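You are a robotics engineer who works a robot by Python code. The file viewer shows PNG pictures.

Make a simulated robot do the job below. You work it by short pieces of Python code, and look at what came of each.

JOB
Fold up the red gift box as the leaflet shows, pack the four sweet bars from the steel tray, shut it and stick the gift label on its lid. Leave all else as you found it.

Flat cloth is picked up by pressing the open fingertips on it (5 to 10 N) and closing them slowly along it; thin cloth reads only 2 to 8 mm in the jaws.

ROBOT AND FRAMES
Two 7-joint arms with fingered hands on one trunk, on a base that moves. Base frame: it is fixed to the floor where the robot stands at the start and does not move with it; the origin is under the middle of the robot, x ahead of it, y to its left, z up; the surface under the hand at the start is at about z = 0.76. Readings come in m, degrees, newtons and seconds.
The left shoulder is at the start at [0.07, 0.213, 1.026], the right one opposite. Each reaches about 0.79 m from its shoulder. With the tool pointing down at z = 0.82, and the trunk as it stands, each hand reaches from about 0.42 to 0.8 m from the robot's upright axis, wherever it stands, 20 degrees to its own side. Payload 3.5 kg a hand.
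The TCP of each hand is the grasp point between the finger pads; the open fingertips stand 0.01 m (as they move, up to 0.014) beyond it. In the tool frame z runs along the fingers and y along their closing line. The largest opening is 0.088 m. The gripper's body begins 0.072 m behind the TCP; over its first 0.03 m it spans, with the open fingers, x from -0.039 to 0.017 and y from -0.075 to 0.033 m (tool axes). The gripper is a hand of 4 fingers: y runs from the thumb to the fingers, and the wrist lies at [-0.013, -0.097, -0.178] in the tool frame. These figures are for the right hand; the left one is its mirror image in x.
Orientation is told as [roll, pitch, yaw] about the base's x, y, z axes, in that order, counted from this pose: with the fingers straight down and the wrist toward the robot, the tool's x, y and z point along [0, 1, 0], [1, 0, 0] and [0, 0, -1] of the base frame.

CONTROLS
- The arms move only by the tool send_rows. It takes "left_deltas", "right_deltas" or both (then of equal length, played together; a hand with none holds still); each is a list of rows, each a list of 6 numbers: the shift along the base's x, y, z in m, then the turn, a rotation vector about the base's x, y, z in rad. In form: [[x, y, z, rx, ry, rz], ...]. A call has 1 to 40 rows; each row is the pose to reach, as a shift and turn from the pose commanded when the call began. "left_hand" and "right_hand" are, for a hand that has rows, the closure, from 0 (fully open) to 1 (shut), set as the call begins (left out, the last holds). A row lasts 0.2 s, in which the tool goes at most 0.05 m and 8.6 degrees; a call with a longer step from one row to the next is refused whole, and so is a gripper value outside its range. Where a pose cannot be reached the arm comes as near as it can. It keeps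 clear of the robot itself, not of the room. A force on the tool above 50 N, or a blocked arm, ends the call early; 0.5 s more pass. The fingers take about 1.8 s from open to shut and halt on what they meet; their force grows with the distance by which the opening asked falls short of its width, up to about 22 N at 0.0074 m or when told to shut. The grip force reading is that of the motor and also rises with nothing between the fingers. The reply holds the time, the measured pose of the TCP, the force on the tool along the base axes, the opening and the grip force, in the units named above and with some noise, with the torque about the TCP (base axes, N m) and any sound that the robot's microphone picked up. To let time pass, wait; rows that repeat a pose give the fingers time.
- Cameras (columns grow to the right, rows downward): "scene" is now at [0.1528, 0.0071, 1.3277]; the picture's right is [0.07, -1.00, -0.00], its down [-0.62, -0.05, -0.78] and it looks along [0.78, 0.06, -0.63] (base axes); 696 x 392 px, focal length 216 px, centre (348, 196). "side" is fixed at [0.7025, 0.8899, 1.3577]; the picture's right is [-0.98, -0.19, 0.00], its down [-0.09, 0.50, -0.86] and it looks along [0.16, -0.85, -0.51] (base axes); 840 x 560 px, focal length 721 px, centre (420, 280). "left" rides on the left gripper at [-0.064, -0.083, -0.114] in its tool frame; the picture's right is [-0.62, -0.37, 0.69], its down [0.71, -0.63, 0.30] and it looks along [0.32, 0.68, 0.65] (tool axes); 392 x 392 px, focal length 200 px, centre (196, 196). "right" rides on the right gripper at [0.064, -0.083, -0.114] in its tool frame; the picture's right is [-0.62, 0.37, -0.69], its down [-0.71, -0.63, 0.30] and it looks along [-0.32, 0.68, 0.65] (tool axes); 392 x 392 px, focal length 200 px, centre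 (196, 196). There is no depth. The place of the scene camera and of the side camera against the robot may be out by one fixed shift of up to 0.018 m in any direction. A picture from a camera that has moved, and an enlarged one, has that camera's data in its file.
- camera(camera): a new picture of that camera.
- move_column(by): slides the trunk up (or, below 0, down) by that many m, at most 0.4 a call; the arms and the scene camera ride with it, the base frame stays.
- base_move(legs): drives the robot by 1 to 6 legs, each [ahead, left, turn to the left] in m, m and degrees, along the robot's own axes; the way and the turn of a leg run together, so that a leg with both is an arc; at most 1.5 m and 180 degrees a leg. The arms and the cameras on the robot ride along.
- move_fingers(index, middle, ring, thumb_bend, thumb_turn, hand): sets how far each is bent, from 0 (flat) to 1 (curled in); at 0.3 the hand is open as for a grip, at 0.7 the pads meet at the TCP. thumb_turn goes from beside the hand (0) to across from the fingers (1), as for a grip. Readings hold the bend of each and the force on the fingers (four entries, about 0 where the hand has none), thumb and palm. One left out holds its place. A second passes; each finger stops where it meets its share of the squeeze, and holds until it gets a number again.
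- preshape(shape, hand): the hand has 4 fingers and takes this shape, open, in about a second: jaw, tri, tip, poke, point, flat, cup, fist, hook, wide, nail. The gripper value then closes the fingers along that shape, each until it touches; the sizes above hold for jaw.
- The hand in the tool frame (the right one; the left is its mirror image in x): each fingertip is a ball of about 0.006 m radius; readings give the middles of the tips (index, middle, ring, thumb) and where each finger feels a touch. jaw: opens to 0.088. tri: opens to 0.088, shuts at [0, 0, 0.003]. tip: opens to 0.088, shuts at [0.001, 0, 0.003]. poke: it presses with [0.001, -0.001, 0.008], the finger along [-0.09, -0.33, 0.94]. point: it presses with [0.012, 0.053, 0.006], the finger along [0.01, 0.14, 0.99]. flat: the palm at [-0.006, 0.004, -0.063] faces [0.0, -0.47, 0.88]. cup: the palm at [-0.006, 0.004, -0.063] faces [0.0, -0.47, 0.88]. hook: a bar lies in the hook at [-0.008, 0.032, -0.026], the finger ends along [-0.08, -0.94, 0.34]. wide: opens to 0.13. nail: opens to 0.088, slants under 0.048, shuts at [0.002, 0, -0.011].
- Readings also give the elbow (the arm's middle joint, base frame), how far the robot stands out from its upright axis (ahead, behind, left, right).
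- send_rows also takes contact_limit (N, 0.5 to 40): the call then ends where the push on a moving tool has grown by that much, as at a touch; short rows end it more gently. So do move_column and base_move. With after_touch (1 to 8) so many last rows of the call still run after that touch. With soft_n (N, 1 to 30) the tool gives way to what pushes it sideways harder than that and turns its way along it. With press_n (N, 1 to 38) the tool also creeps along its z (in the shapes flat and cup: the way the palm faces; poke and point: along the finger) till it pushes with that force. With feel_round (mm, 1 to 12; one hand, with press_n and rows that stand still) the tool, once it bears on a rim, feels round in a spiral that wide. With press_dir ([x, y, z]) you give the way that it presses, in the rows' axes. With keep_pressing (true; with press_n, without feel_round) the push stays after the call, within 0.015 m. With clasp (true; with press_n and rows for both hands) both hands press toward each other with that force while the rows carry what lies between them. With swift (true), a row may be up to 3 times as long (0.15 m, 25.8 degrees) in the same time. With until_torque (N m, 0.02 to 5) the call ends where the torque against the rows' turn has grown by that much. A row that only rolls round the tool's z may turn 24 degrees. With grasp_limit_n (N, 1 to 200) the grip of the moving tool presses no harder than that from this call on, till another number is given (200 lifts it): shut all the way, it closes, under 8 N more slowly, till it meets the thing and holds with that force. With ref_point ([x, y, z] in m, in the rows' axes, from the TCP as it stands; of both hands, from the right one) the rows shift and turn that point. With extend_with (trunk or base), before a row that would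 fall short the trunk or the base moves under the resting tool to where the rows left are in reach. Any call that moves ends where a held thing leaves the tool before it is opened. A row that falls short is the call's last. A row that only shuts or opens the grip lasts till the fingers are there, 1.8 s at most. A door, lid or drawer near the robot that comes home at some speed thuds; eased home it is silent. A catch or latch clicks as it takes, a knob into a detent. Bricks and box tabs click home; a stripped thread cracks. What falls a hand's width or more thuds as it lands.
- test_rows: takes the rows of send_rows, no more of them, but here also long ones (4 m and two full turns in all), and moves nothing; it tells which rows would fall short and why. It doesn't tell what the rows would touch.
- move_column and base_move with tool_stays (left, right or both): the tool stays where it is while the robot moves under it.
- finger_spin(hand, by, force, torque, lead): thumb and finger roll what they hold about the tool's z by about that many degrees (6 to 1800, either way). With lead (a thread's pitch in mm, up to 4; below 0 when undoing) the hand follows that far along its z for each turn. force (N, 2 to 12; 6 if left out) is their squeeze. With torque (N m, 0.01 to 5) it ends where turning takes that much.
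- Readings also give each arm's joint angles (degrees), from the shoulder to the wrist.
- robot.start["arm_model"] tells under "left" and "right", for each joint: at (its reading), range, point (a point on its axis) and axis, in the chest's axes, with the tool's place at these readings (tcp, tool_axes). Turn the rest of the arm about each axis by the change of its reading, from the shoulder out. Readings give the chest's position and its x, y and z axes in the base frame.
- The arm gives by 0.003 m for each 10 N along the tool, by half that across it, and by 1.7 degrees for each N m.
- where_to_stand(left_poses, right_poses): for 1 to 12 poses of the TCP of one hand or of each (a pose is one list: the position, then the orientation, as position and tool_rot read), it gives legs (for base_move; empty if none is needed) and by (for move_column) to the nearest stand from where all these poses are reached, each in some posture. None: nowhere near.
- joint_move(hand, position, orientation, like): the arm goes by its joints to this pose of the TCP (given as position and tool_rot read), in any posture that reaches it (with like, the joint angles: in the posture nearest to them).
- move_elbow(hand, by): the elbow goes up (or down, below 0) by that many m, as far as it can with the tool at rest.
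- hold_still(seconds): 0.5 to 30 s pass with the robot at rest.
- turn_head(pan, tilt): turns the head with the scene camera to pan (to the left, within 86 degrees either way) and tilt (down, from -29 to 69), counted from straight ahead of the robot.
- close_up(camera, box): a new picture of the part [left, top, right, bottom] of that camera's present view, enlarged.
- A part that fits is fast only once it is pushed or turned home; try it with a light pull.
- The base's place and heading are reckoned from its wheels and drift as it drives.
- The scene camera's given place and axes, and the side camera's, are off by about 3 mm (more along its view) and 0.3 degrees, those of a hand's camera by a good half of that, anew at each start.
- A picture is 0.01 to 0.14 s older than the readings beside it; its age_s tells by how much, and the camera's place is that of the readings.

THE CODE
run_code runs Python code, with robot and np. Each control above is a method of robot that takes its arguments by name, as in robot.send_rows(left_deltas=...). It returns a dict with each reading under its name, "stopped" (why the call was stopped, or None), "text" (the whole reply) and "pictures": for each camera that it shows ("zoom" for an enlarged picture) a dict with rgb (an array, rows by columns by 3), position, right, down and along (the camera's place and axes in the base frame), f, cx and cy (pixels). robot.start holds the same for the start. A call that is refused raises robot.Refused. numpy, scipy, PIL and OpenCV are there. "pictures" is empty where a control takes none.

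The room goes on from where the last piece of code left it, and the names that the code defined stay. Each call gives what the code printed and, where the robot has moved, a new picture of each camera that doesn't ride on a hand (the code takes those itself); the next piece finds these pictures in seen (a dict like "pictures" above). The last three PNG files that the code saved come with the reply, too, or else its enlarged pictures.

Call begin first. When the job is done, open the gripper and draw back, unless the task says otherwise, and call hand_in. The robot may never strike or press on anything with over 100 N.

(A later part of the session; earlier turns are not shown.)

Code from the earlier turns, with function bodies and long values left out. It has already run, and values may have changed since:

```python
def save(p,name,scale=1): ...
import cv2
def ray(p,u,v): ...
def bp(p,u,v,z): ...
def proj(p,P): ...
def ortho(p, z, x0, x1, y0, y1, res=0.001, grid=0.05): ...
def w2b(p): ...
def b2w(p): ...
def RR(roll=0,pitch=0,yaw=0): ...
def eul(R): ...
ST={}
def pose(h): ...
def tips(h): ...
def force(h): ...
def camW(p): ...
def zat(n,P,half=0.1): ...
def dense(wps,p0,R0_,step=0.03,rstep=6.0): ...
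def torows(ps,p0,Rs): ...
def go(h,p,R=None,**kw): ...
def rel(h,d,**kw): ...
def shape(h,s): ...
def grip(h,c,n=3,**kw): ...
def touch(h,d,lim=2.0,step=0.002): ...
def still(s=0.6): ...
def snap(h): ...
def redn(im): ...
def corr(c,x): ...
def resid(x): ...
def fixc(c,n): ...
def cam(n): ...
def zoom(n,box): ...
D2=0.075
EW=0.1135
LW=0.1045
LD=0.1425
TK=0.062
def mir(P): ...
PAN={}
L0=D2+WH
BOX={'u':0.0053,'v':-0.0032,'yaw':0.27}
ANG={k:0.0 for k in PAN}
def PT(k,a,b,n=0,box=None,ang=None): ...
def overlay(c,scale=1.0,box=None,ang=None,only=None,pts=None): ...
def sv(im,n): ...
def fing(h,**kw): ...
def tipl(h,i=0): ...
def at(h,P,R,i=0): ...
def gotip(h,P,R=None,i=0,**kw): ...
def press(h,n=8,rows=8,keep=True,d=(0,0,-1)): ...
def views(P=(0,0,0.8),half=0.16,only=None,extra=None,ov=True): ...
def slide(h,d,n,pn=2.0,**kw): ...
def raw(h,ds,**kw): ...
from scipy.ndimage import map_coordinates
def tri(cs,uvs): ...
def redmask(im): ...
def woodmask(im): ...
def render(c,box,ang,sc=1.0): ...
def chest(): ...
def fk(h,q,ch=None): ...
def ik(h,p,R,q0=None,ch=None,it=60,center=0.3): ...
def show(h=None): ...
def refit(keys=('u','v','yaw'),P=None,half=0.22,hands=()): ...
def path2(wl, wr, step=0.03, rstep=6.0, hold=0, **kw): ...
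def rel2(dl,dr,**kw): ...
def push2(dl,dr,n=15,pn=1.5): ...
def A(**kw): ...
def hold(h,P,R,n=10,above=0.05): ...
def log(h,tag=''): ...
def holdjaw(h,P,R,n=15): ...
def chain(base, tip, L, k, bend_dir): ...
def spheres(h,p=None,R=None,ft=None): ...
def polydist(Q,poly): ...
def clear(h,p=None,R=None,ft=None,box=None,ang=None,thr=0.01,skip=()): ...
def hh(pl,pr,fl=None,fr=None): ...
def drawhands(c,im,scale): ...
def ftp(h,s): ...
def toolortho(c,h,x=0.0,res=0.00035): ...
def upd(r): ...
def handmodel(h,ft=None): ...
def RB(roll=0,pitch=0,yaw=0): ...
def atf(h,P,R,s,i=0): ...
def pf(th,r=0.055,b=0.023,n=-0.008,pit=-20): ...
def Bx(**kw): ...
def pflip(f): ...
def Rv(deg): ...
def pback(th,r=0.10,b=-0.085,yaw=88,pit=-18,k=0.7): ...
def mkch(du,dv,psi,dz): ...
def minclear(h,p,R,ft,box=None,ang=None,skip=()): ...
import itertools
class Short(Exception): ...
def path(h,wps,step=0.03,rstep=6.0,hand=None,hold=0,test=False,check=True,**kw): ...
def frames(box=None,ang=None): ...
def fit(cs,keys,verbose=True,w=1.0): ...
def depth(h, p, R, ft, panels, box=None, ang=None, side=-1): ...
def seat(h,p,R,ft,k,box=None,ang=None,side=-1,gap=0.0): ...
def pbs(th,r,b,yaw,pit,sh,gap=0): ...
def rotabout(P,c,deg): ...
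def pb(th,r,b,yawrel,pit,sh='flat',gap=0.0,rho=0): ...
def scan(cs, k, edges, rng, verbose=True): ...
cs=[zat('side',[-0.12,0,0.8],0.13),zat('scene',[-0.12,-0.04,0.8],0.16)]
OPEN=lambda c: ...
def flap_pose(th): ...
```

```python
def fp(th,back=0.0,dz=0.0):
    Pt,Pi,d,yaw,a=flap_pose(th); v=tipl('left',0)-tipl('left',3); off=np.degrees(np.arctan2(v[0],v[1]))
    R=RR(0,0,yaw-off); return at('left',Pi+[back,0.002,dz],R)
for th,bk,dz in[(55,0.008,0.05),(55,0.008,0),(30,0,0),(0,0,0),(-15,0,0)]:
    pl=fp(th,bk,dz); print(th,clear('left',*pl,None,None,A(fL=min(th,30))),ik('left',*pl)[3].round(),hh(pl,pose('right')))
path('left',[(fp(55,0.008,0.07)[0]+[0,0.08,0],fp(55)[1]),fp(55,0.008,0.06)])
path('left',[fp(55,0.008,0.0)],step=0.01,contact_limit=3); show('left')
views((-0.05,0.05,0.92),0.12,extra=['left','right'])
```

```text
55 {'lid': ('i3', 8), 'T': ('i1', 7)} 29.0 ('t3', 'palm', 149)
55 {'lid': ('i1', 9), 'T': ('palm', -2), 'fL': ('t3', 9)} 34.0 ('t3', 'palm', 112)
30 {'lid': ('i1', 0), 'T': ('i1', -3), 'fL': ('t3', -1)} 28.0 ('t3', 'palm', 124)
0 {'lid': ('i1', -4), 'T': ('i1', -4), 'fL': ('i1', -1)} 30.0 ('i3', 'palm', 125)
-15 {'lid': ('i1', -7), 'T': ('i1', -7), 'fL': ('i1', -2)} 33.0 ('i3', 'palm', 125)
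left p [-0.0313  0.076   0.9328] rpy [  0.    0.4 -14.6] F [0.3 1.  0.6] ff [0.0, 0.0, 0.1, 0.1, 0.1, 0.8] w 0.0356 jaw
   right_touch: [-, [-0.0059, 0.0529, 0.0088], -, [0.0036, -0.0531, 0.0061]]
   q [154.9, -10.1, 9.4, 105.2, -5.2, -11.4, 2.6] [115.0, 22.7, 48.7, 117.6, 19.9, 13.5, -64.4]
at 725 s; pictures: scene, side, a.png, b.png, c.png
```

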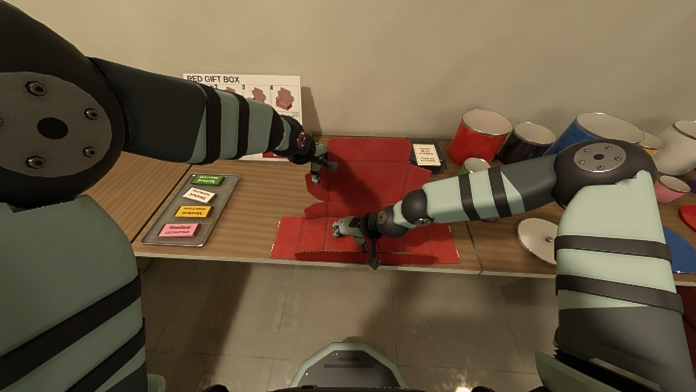

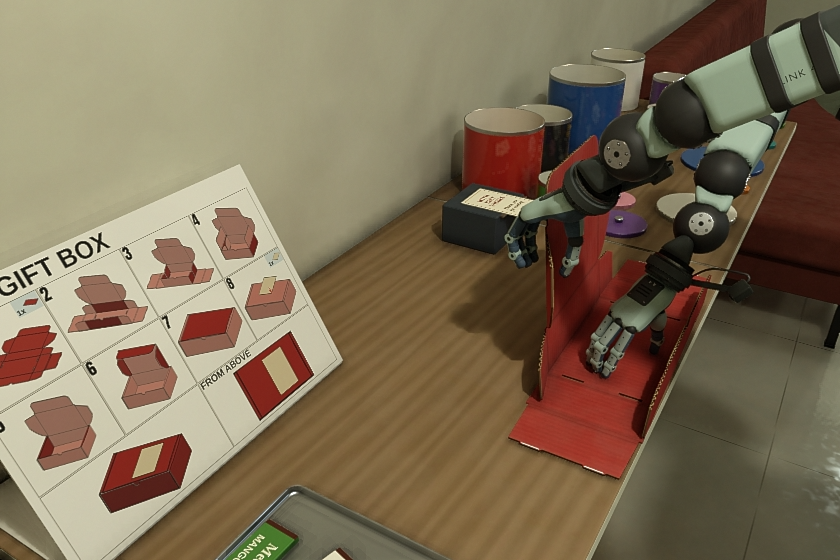

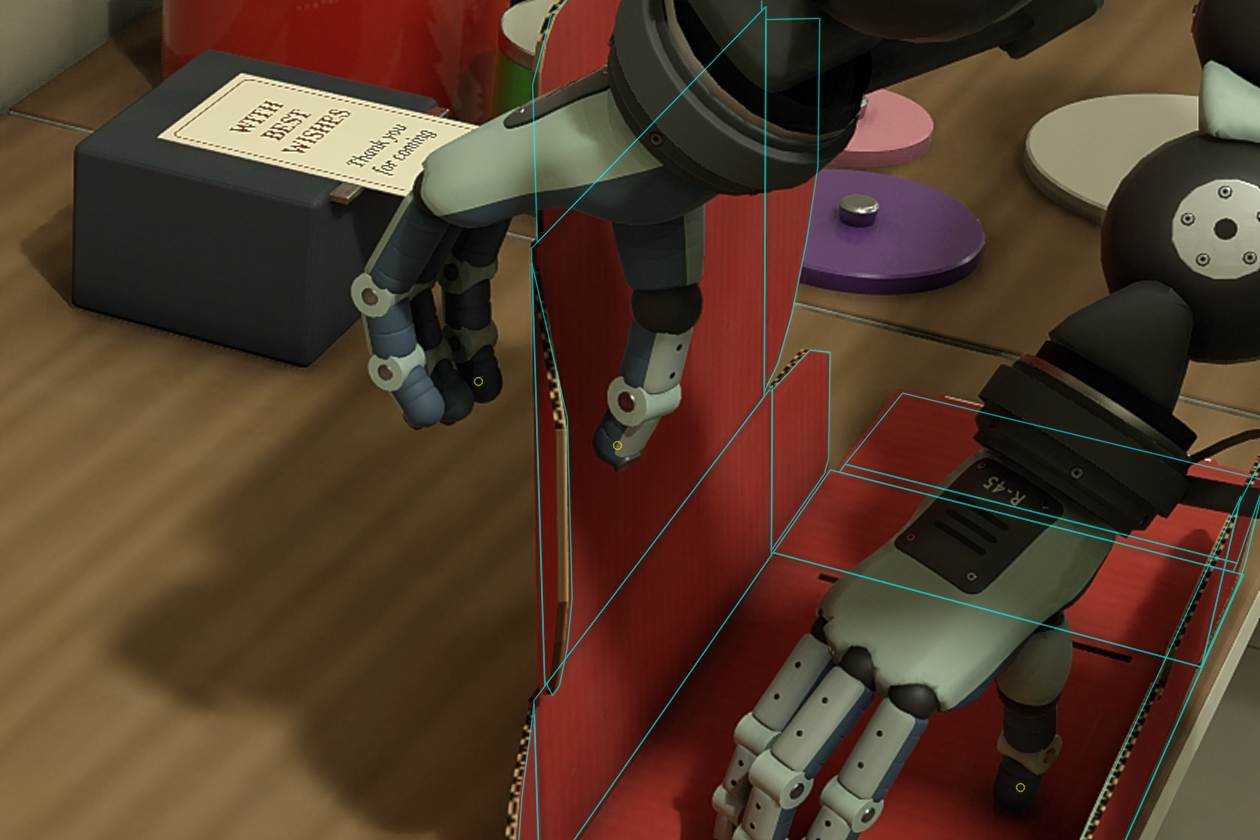

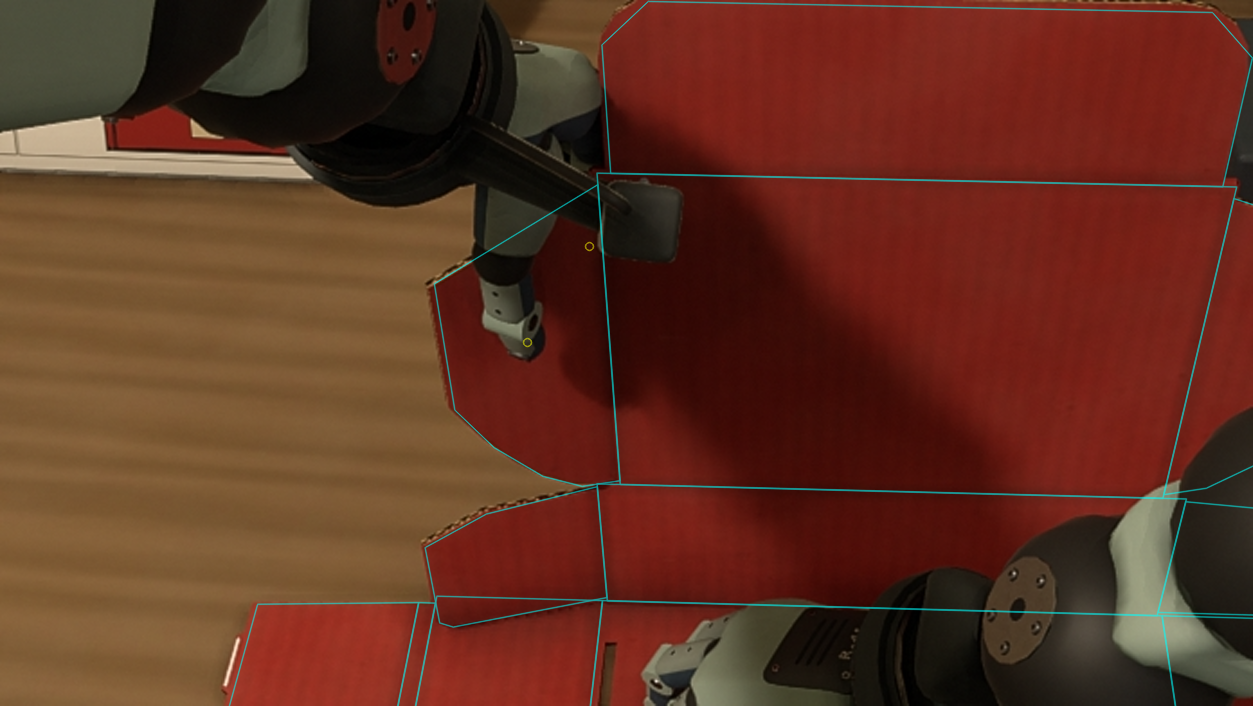

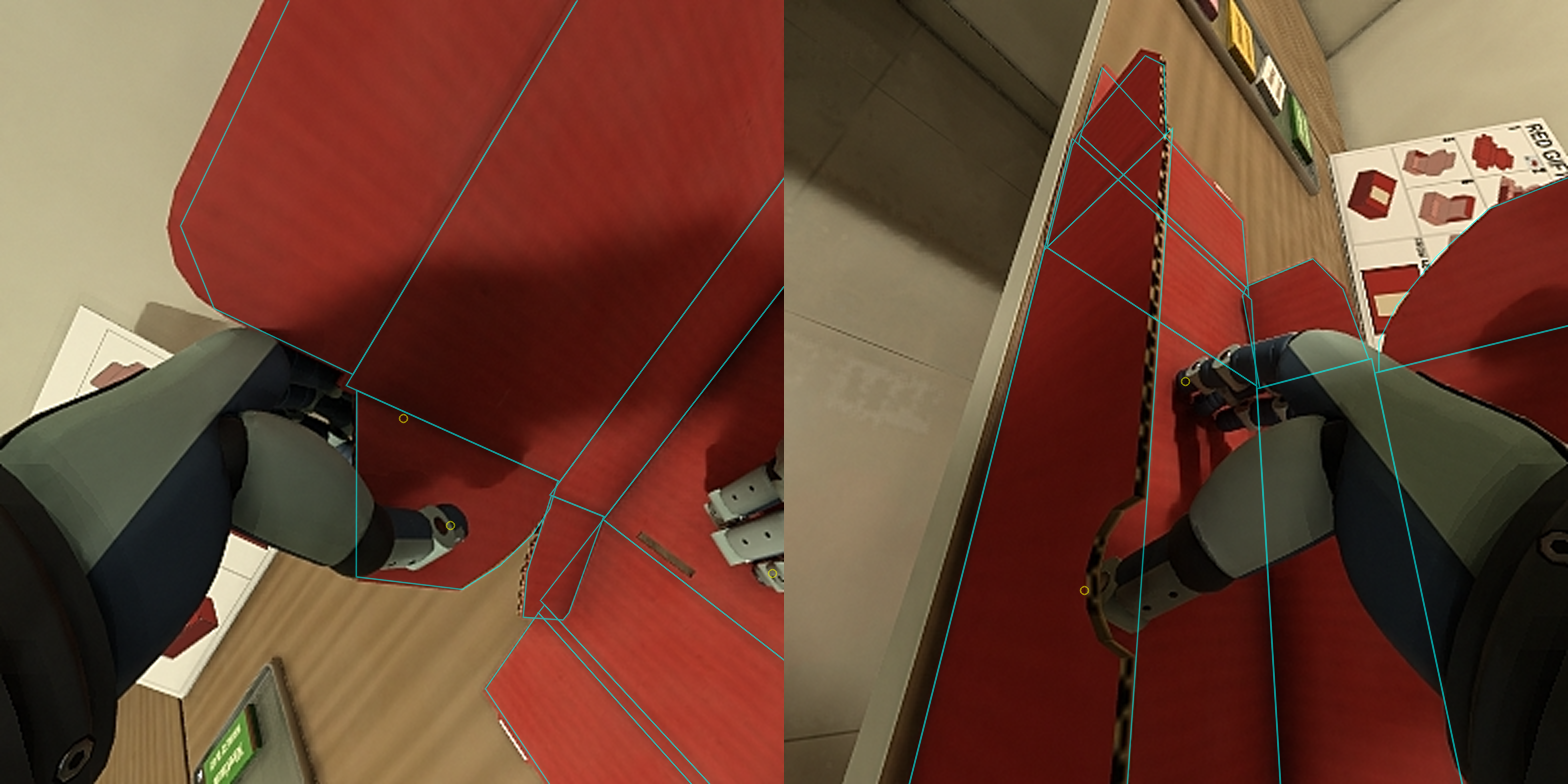

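```python
def fp2(th,bk):
    p,R=fp(th,bk); return p+[0,0.004,0],R
for th,bk in[(35,0.003),(15,0.002),(0,0.003),(-15,0.004)]:
    path('left',[fp2(th,bk)],step=0.006,rstep=3,hold=1); log('left',th)
views((-0.05,0.05,0.92),0.12,extra=['left','right'],ov=False)
path('left',[fp2(15,0.004),fp2(40,0.008)],step=0.006,rstep=4); log('left')
ANG['fL']=5
sv(overlay(cam('left'),2.5),'c.png')
```

```text
35 F [-0.7  0.1  0.5] ff [0.0, 0.1, 0.0, 0.1, 0.0, 0.1] hold [ 1.2  0.9 19.6]
15 F [-0.3  0.   1.4] ff [1.1, 0.0, 0.0, 0.0, 1.2, 0.1] hold [-0.3 -0.2 19.6]
0 F [-0.9 -0.5  0.9] ff [0.7, 0.0, 0.0, 0.1, 1.1, 0.1] hold [-0.9 -1.7 21.1]
-15 F [-0.2  0.6  0.2] ff [0.9, 0.0, 0.0, 0.0, 1.1, 0.0] hold [-0.7  0.1 20.2]
 F [-0.7 -0.2  0. ] ff [0.1, 0.0, 0.0, 0.1, 0.1, 0.0] hold [ 0.2  0.3 20. ]
at 746 s; pictures: scene, side, a.png, b.png, c.png
```

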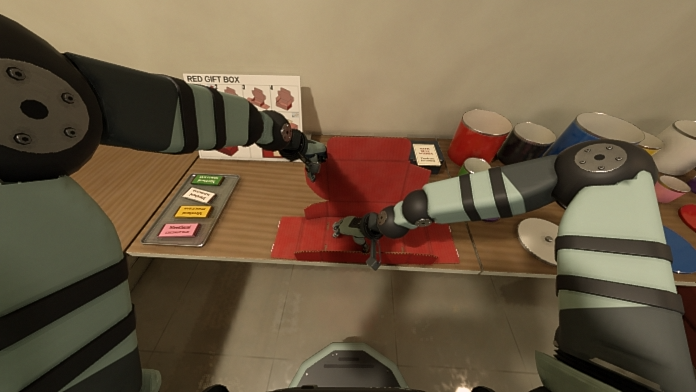

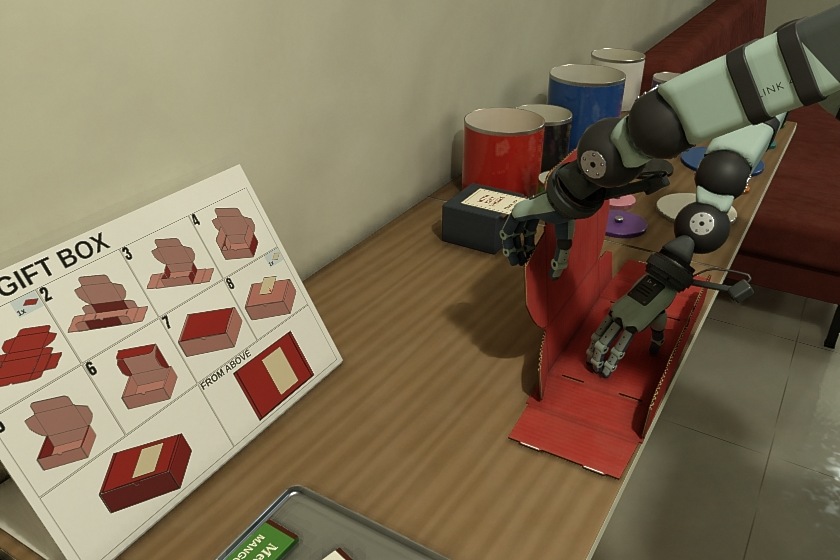

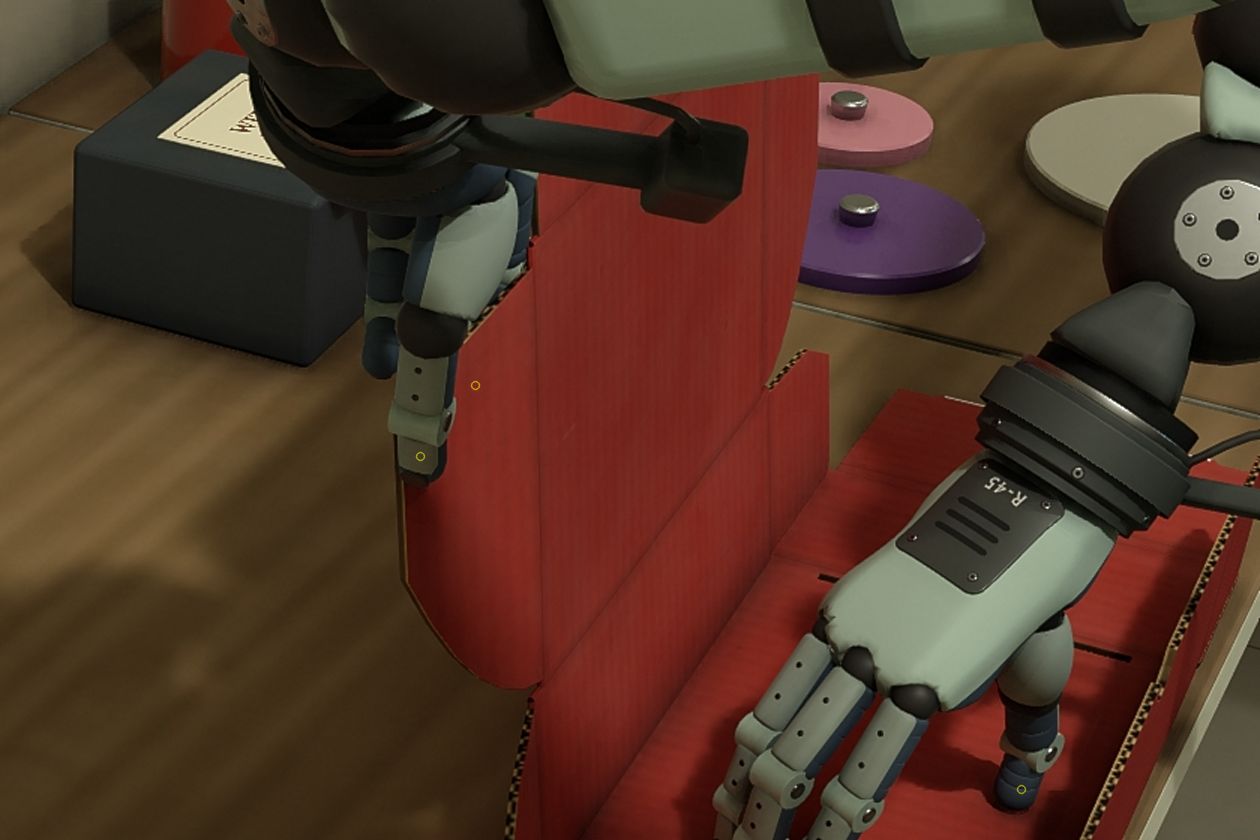

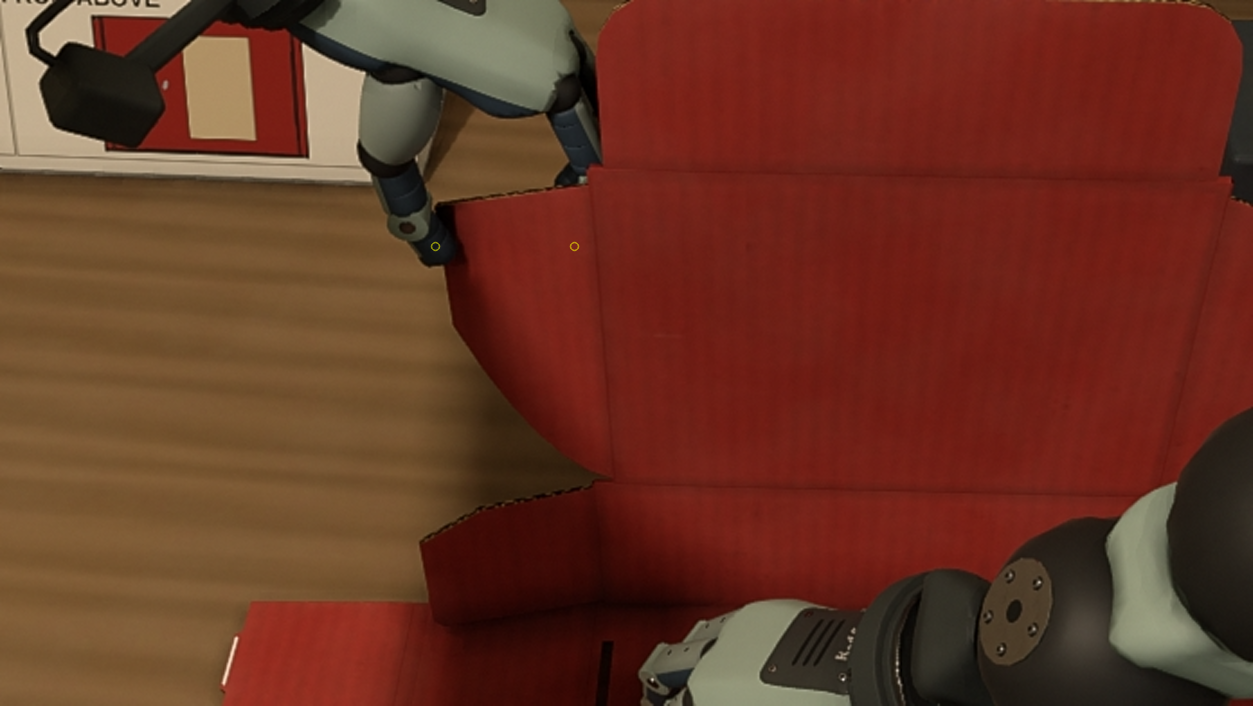

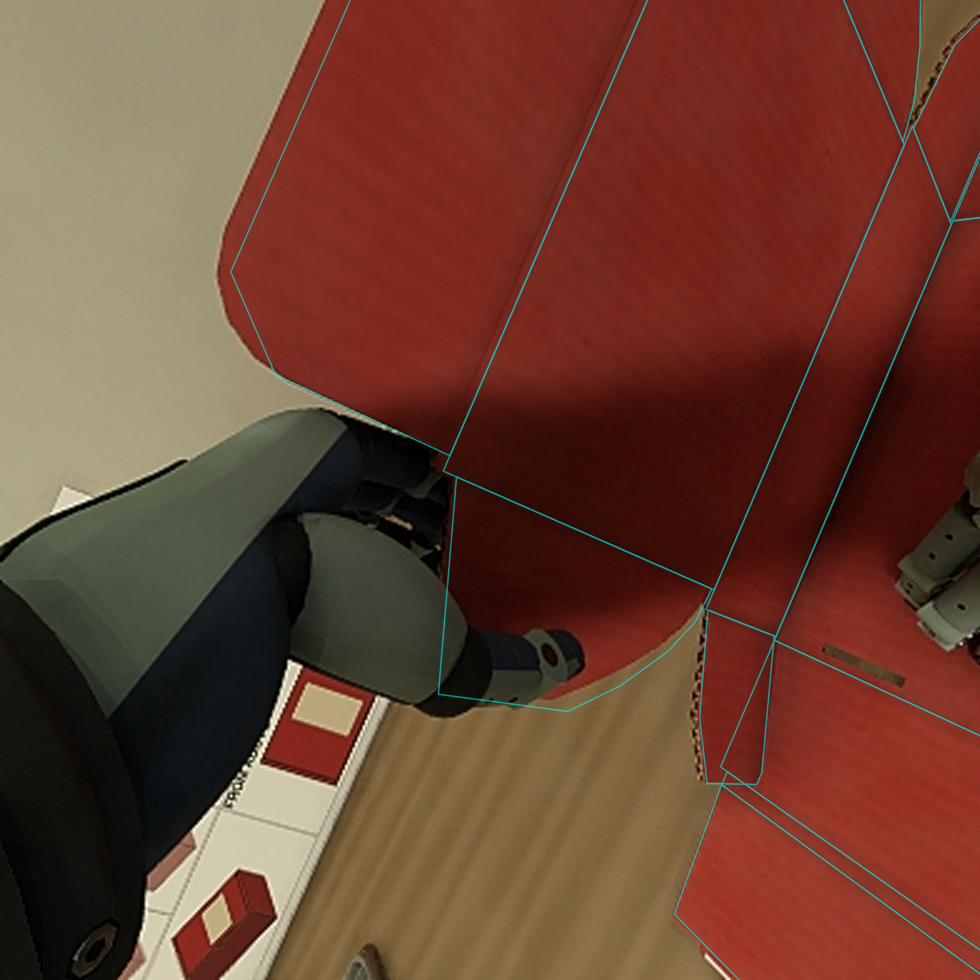

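```python
ANG['fL']=-3
PAN['lid']=('B',(L0,0),(1,0),[(L0,-LW),(L0+LD+.0015,-LW),(L0+LD+.0015,LW),(L0,LW)])
PAN['T']=('lid',(L0+LD+.0015,0),(1,0),[(L0+LD+.0015,-.1),(L0+LD+TK-.010,-.1),(L0+LD+TK+.003,-.087),(L0+LD+TK+.003,.087),(L0+LD+TK-.010,.1),(L0+LD+.0015,.1)])
rel('left',[0,0.01,0.05],step=0.015); go('left',[-0.1,0.2,0.95],RR(0,0,-70)); shape('left','point')
rel('right',[0,0,0.012]); pr=(PT('floor',-0.012,-0.03,0.008),Rv(-4)@RB(0,1.5,65)); go('right',pr[0]+[0,0,0.01],pr[1]); touch('right',[0,0,-0.02],3,0.001); press('right',14,8); show('right')
cs=refit(['u','v','yaw','B','lid'],P=[-0.08,0,0.88],half=0.26,hands=['left'])
def earpose(h,k,th,yaw,pit,rol=0,hgt=0.037,r=0.052,n=-0.0085):
    s=1 if k[-1]=='L' else -1; f=1 if k[1]=='B' else -1; a=A(**{k:th})
    return atf(h,PT(k,f*(D2+hgt),s*(EW+r),n,None,a),RB(rol*s,pit,yaw*s),'point'),a
def earsearch(h,k,ths,yaws,pits=(-20,-5,10),hg=(0.03,0.042)):
    for th in ths:
        res=[]
        for yaw,pit,hgt in itertools.product(yaws,pits,hg):
            pl,a=earpose(h,k,th,yaw,pit,hgt=hgt); d,w=minclear(h,*pl,ftp(h,'point'),None,a,skip=('i3','i2'))
            dd=depth(h,*pl,ftp(h,'point'),[k],None,a)[k][0]
            if dd<0.004: res.append((d,yaw,pit,hgt,w))
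        res.sort(key=lambda x:-x[0]); print(k,th,res[:7])
earsearch('left','eBL',(10,45,80,118),(-110,-95,-80,-65,-50))
```

```text
stopped: stopped in row 11 (right hand): the force on the tool changed by as much as was asked; the
right p [-0.1351 -0.0693  0.7714] rpy [-3.9 -1.5 63.2] F [-3.3 -5.9 16.1] ff [0.0, 12.8, 0.1, 0.0, 3.3, 0.1] w 0.0774 jaw
   right_touch: [-, [-0.0046, 0.0515, 0.009], -, [0.003, -0.0538, 0.0058]]
   q [154.5, 15.1, -10.8, 102.9, -37.6, -39.6, -59.8] [117.6, 35.1, 42.9, 120.6, 16.8, 8.1, -77.7]
fit {'u': -0.1206, 'v': -0.0406, 'yaw': -1.4, 'B': 83.3, 'lid': 0.7} 16092
eBL 10 [(16, -110, -20, 0.042, ('eBL', 'i1')), (14, -110, -5, 0.042, ('eBL', 'i1')), (13, -95, -20, 0.042, ('eBL', 't3')), (12, -95, -5, 0.042, ('eBL', 't3')), (10, -110, 10, 0.042, ('eBL', 'i1')), (10, -95, 10, 0.042, ('eBL', 'i1')), (10, -80, -20, 0.042, ('eBL', 't3'))]
eBL 45 [(19, -110, -20, 0.042, ('eBL', 'i1')), (19, -95, -20, 0.042, ('eBL', 'i1')), (17, -80, -20, 0.042, ('eBL', 'i1')), (15, -95, -5, 0.042, ('eBL', 'i1')), (15, -80, -5, 0.042, ('eBL', 'i1')), (15, -65, -20, 0.042, ('eBL', 't3')), (14, -110, -20, 0.03, ('eBL', 'i1'))]
eBL 80 [(21, -80, -20, 0.042, ('eBL', 'i1')), (20, -95, -20, 0.042, ('eBL', 'i1')), (20, -65, -20, 0.042, ('eBL', 'i1')), (19, -50, -20, 0.042, ('eBL', 'i1')), (16, -95, -20, 0.03, ('eBL', 'i1')), (16, -80, -20, 0.03, ('eBL', 'i1')), (16, -80, -5, 0.042, ('eBL', 'i1'))]
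eBL 118 [(22, -50, -20, 0.042, ('eBL', 'i1')), (21, -65, -20, 0.042, ('eBL', 'i1')), (20, -80, -20, 0.042, ('eBL', 'i1')), (18, -65, -20, 0.03, ('eBL', 'i1')), (18, -50, -20, 0.03, ('eBL', 'i1')), (17, -80, -20, 0.03, ('eBL', 'i1')), (17, -50, -5, 0.042, ('eBL', 'i1'))]
at 765 s; pictures: scene, side, 835_zoom.png, 837_zoom.png
```

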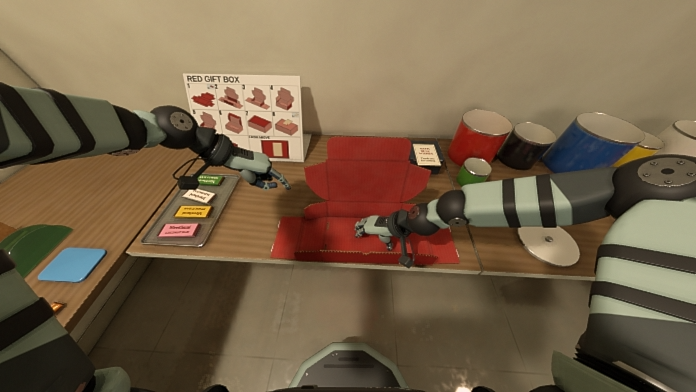

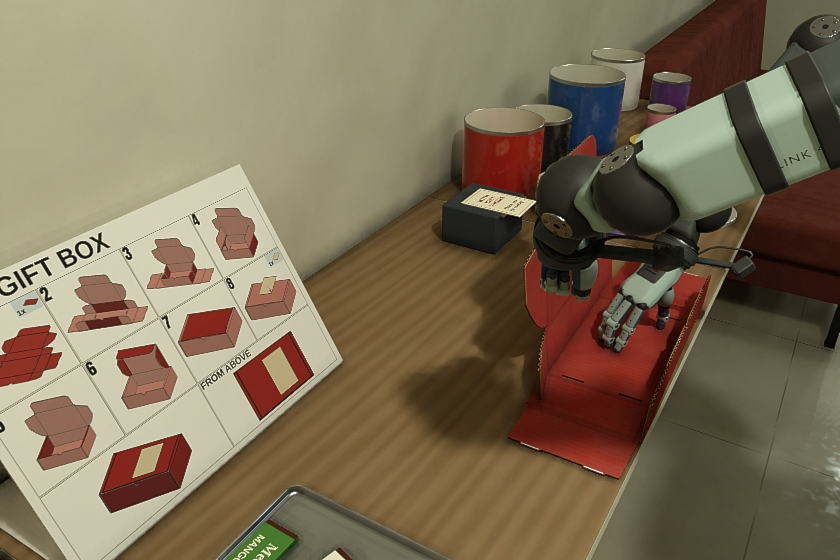

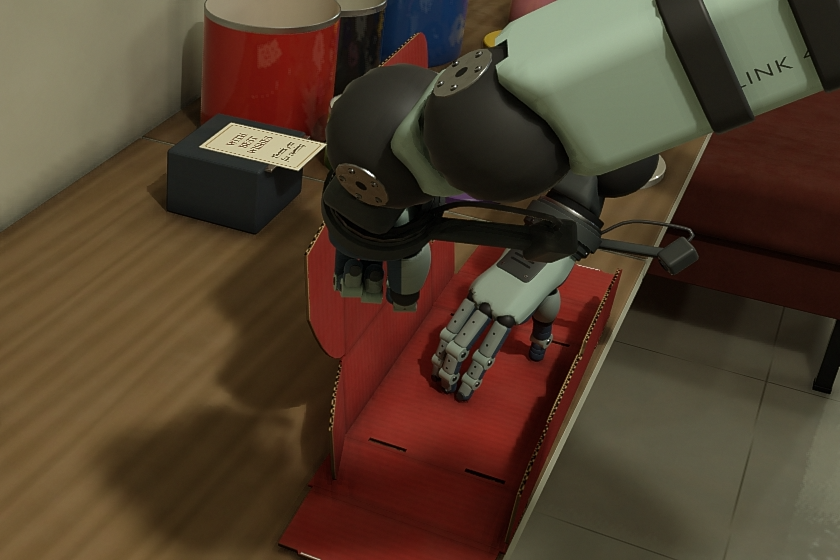

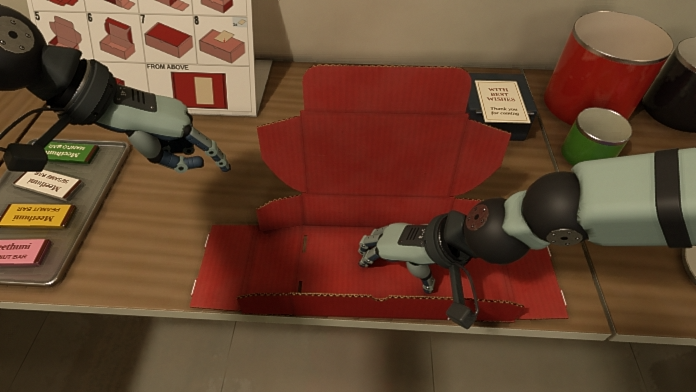

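```python
def runear(h,k,th0,th1,yaw0,yaw1,pit=-15,hgt=0.037,r=0.052,back=30):
    s=1 if k[-1]=='L' else -1
    def P(th,n=-0.0085):
        f=np.clip((th-th0)/(th1-th0),0,1); return earpose(h,k,th,yaw0+(yaw1-yaw0)*f,pit,hgt=hgt,r=r,n=n)
    for th in np.linspace(th0,th1,5):
        pl,a=P(th); print('  ',round(th),minclear(h,*pl,None,None,a,skip=('i3','i2')),end=';')
    print()
    p0,R0_=P(th0,-0.02)[0]
    path(h,[(p0+[0,0.05*s,0.03],R0_),(p0,R0_)],step=0.02)
    path(h,[P(th)[0] for th in np.linspace(th0,th1,12)],step=0.008,rstep=4,hold=3); log(h,th1)
    path(h,[P(th)[0] for th in np.linspace(th1,th1-back-12,4)],step=0.008,rstep=4); log(h,'back')
    p,R=pose(h); go(h,p+[0,0.05*s,0.05],R,step=0.02); ANG[k]=th1-back+5
go('left',[-0.06,0.27,0.88],RB(0,-15,-90))
runear('left','eBL',12,112,-92,-80)
cs=[zat('side',[-0.12,0.05,0.8],0.13),zat('scene',[-0.12,0.03,0.8],0.13),cam('left')]
scan(cs[1:],'eBL',[('eBL',3,4),('eBL',4,5)],np.arange(50,120,1.0))
views((-0.1,0.05,0.8),0.14,extra=['left','right'])
```

```text
12 (9, ('eBL', 'i1'));   37 (13, ('eBL', 'i1'));   62 (15, ('eBL', 'i1'));   87 (17, ('eBL', 'i1'));   112 (17, ('eBL', 'i1'));
112 F [-0.1 -0.  -0.7] ff [0.8, 0.0, 0.1, 0.0, 0.1, 0.1] hold [-0.3 -0.9 14.3]
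back F [0.5 0.2 0.7] ff [0.0, 0.0, 0.0, 0.1, 0.0, 0.0] hold [ 0.2 -0.6 13.9]
scan eBL 72.0 15.6
at 789 s; pictures: scene, side, a.png, b.png, c.png
```

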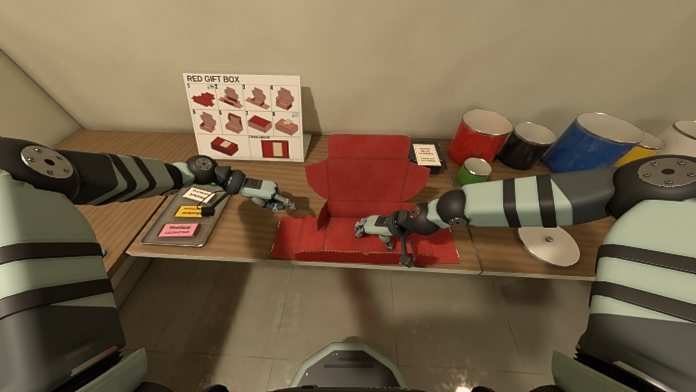

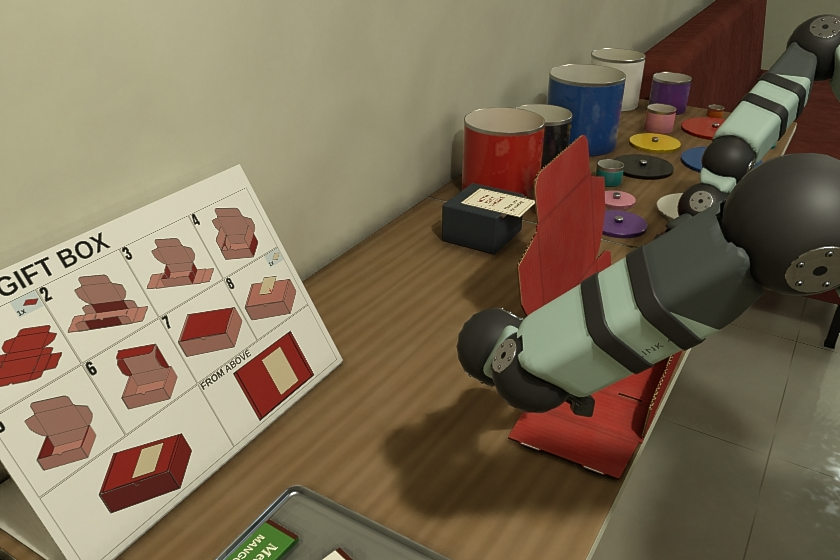

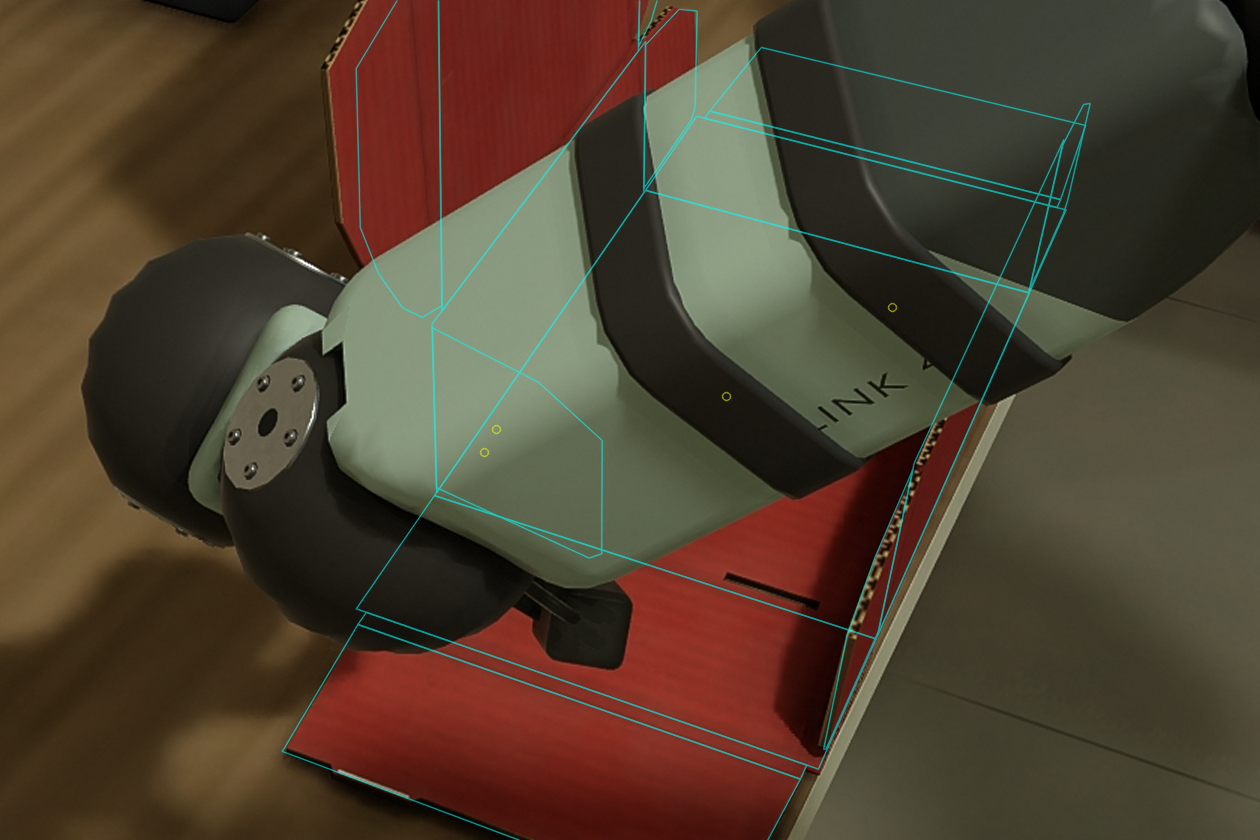

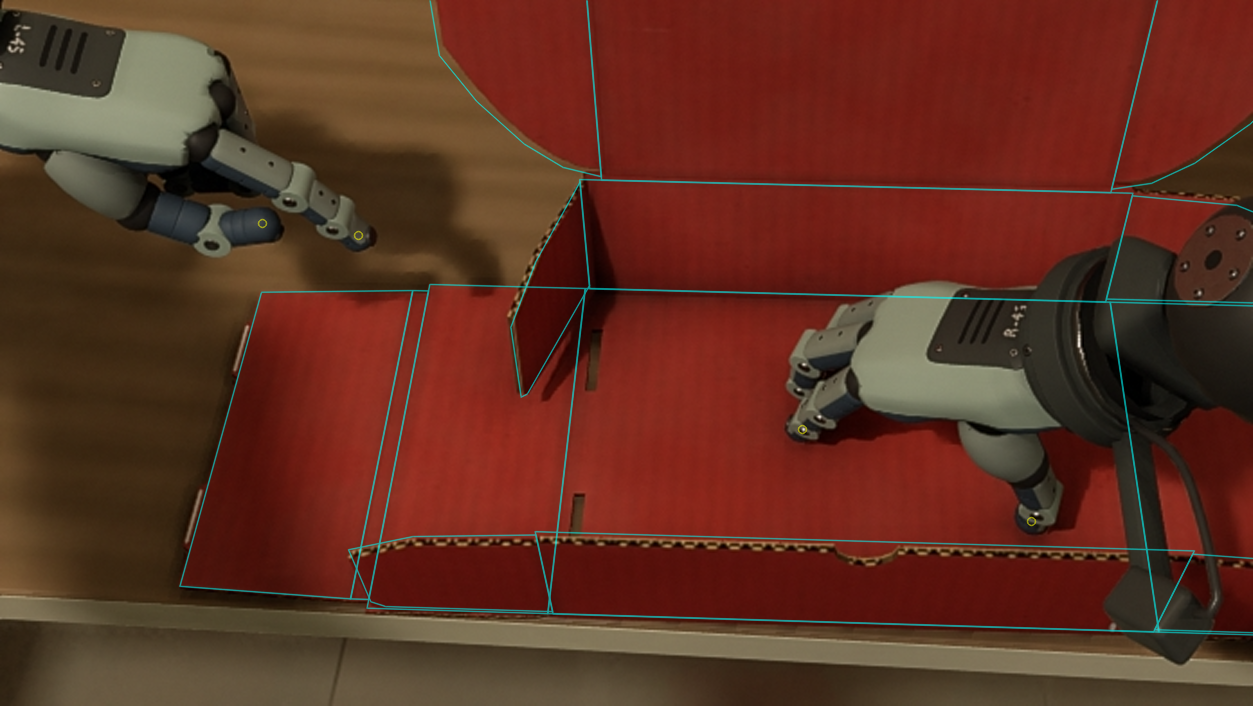

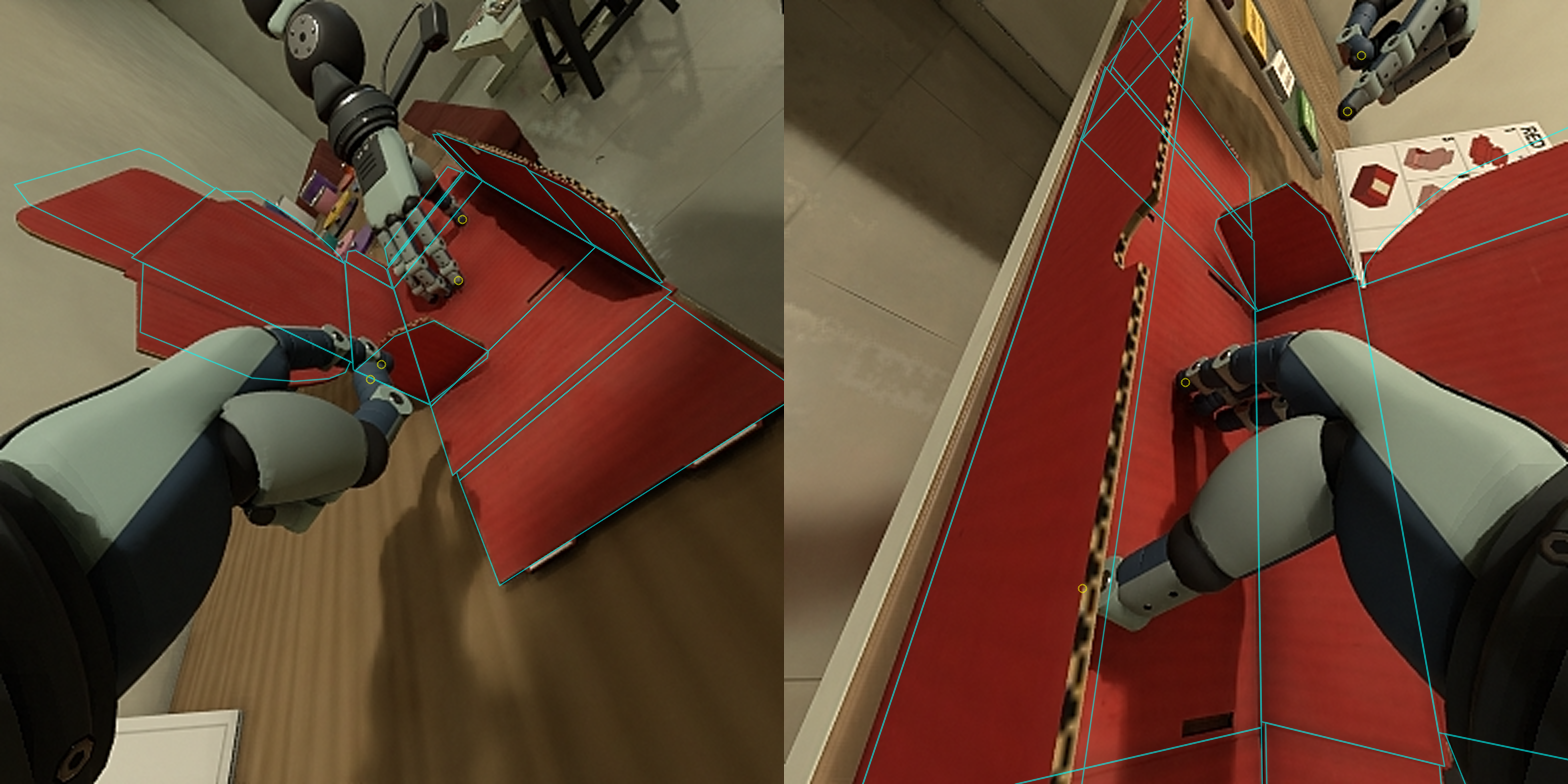

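```python
print(BOX, ANG)
show('left'); show('right')
views(np.array([-0.10,-0.02,0.79]),0.27)
```

```text
{'u': -0.12060482833351749, 'v': -0.040610091113853324, 'yaw': -1.3947255471856088, 'dz': 0, 'pitch': 0, 'roll': 0} {'floor': 0.0, 'F': 90.0, 'B': 83.34507368880645, 'eBL': 72.0, 'eFL': 0.0, 'SL': 0.0, 'PL': 0.0, 'IL': 0.0, 'eBR': 0.0, 'eFR': 0.0, 'SR': 0.0, 'PR': 0.0, 'IR': 0.0, 'lid': 0.7075013907699569, 'T': 0, 'fL': -3, 'fR': 0.0}
left p [-0.0739  0.2018  0.84  ] rpy [  0.4 -15.1 -86.2] F [ 0.7 -0.3  0.2] ff [0.0, 0.0, 0.0, 0.0, 0.0, 0.0] w 0.0 point
   right_touch: [-, [-0.0066, 0.0525, 0.0089], -, [0.0039, -0.0526, 0.0068]]
   q [126.4, 29.3, -1.9, 86.2, -49.6, -44.1, -76.1] [117.7, 34.8, 42.9, 120.4, 17.0, 7.7, -77.7]
right p [-0.1339 -0.0685  0.7709] rpy [-3.9 -1.1 63.5] F [ 0.4 -0.3 15. ] ff [0.0, 8.7, 0.0, 0.1, 5.7, 0.1] w 0.0758 jaw
   right_touch: [-, [-0.0066, 0.0525, 0.0089], -, [0.0039, -0.0526, 0.0068]]
   q [126.4, 29.3, -1.9, 86.2, -49.6, -44.1, -76.1] [117.7, 34.8, 42.9, 120.4, 17.0, 7.7, -77.7]
at 793 s; pictures: a.png, b.png
```

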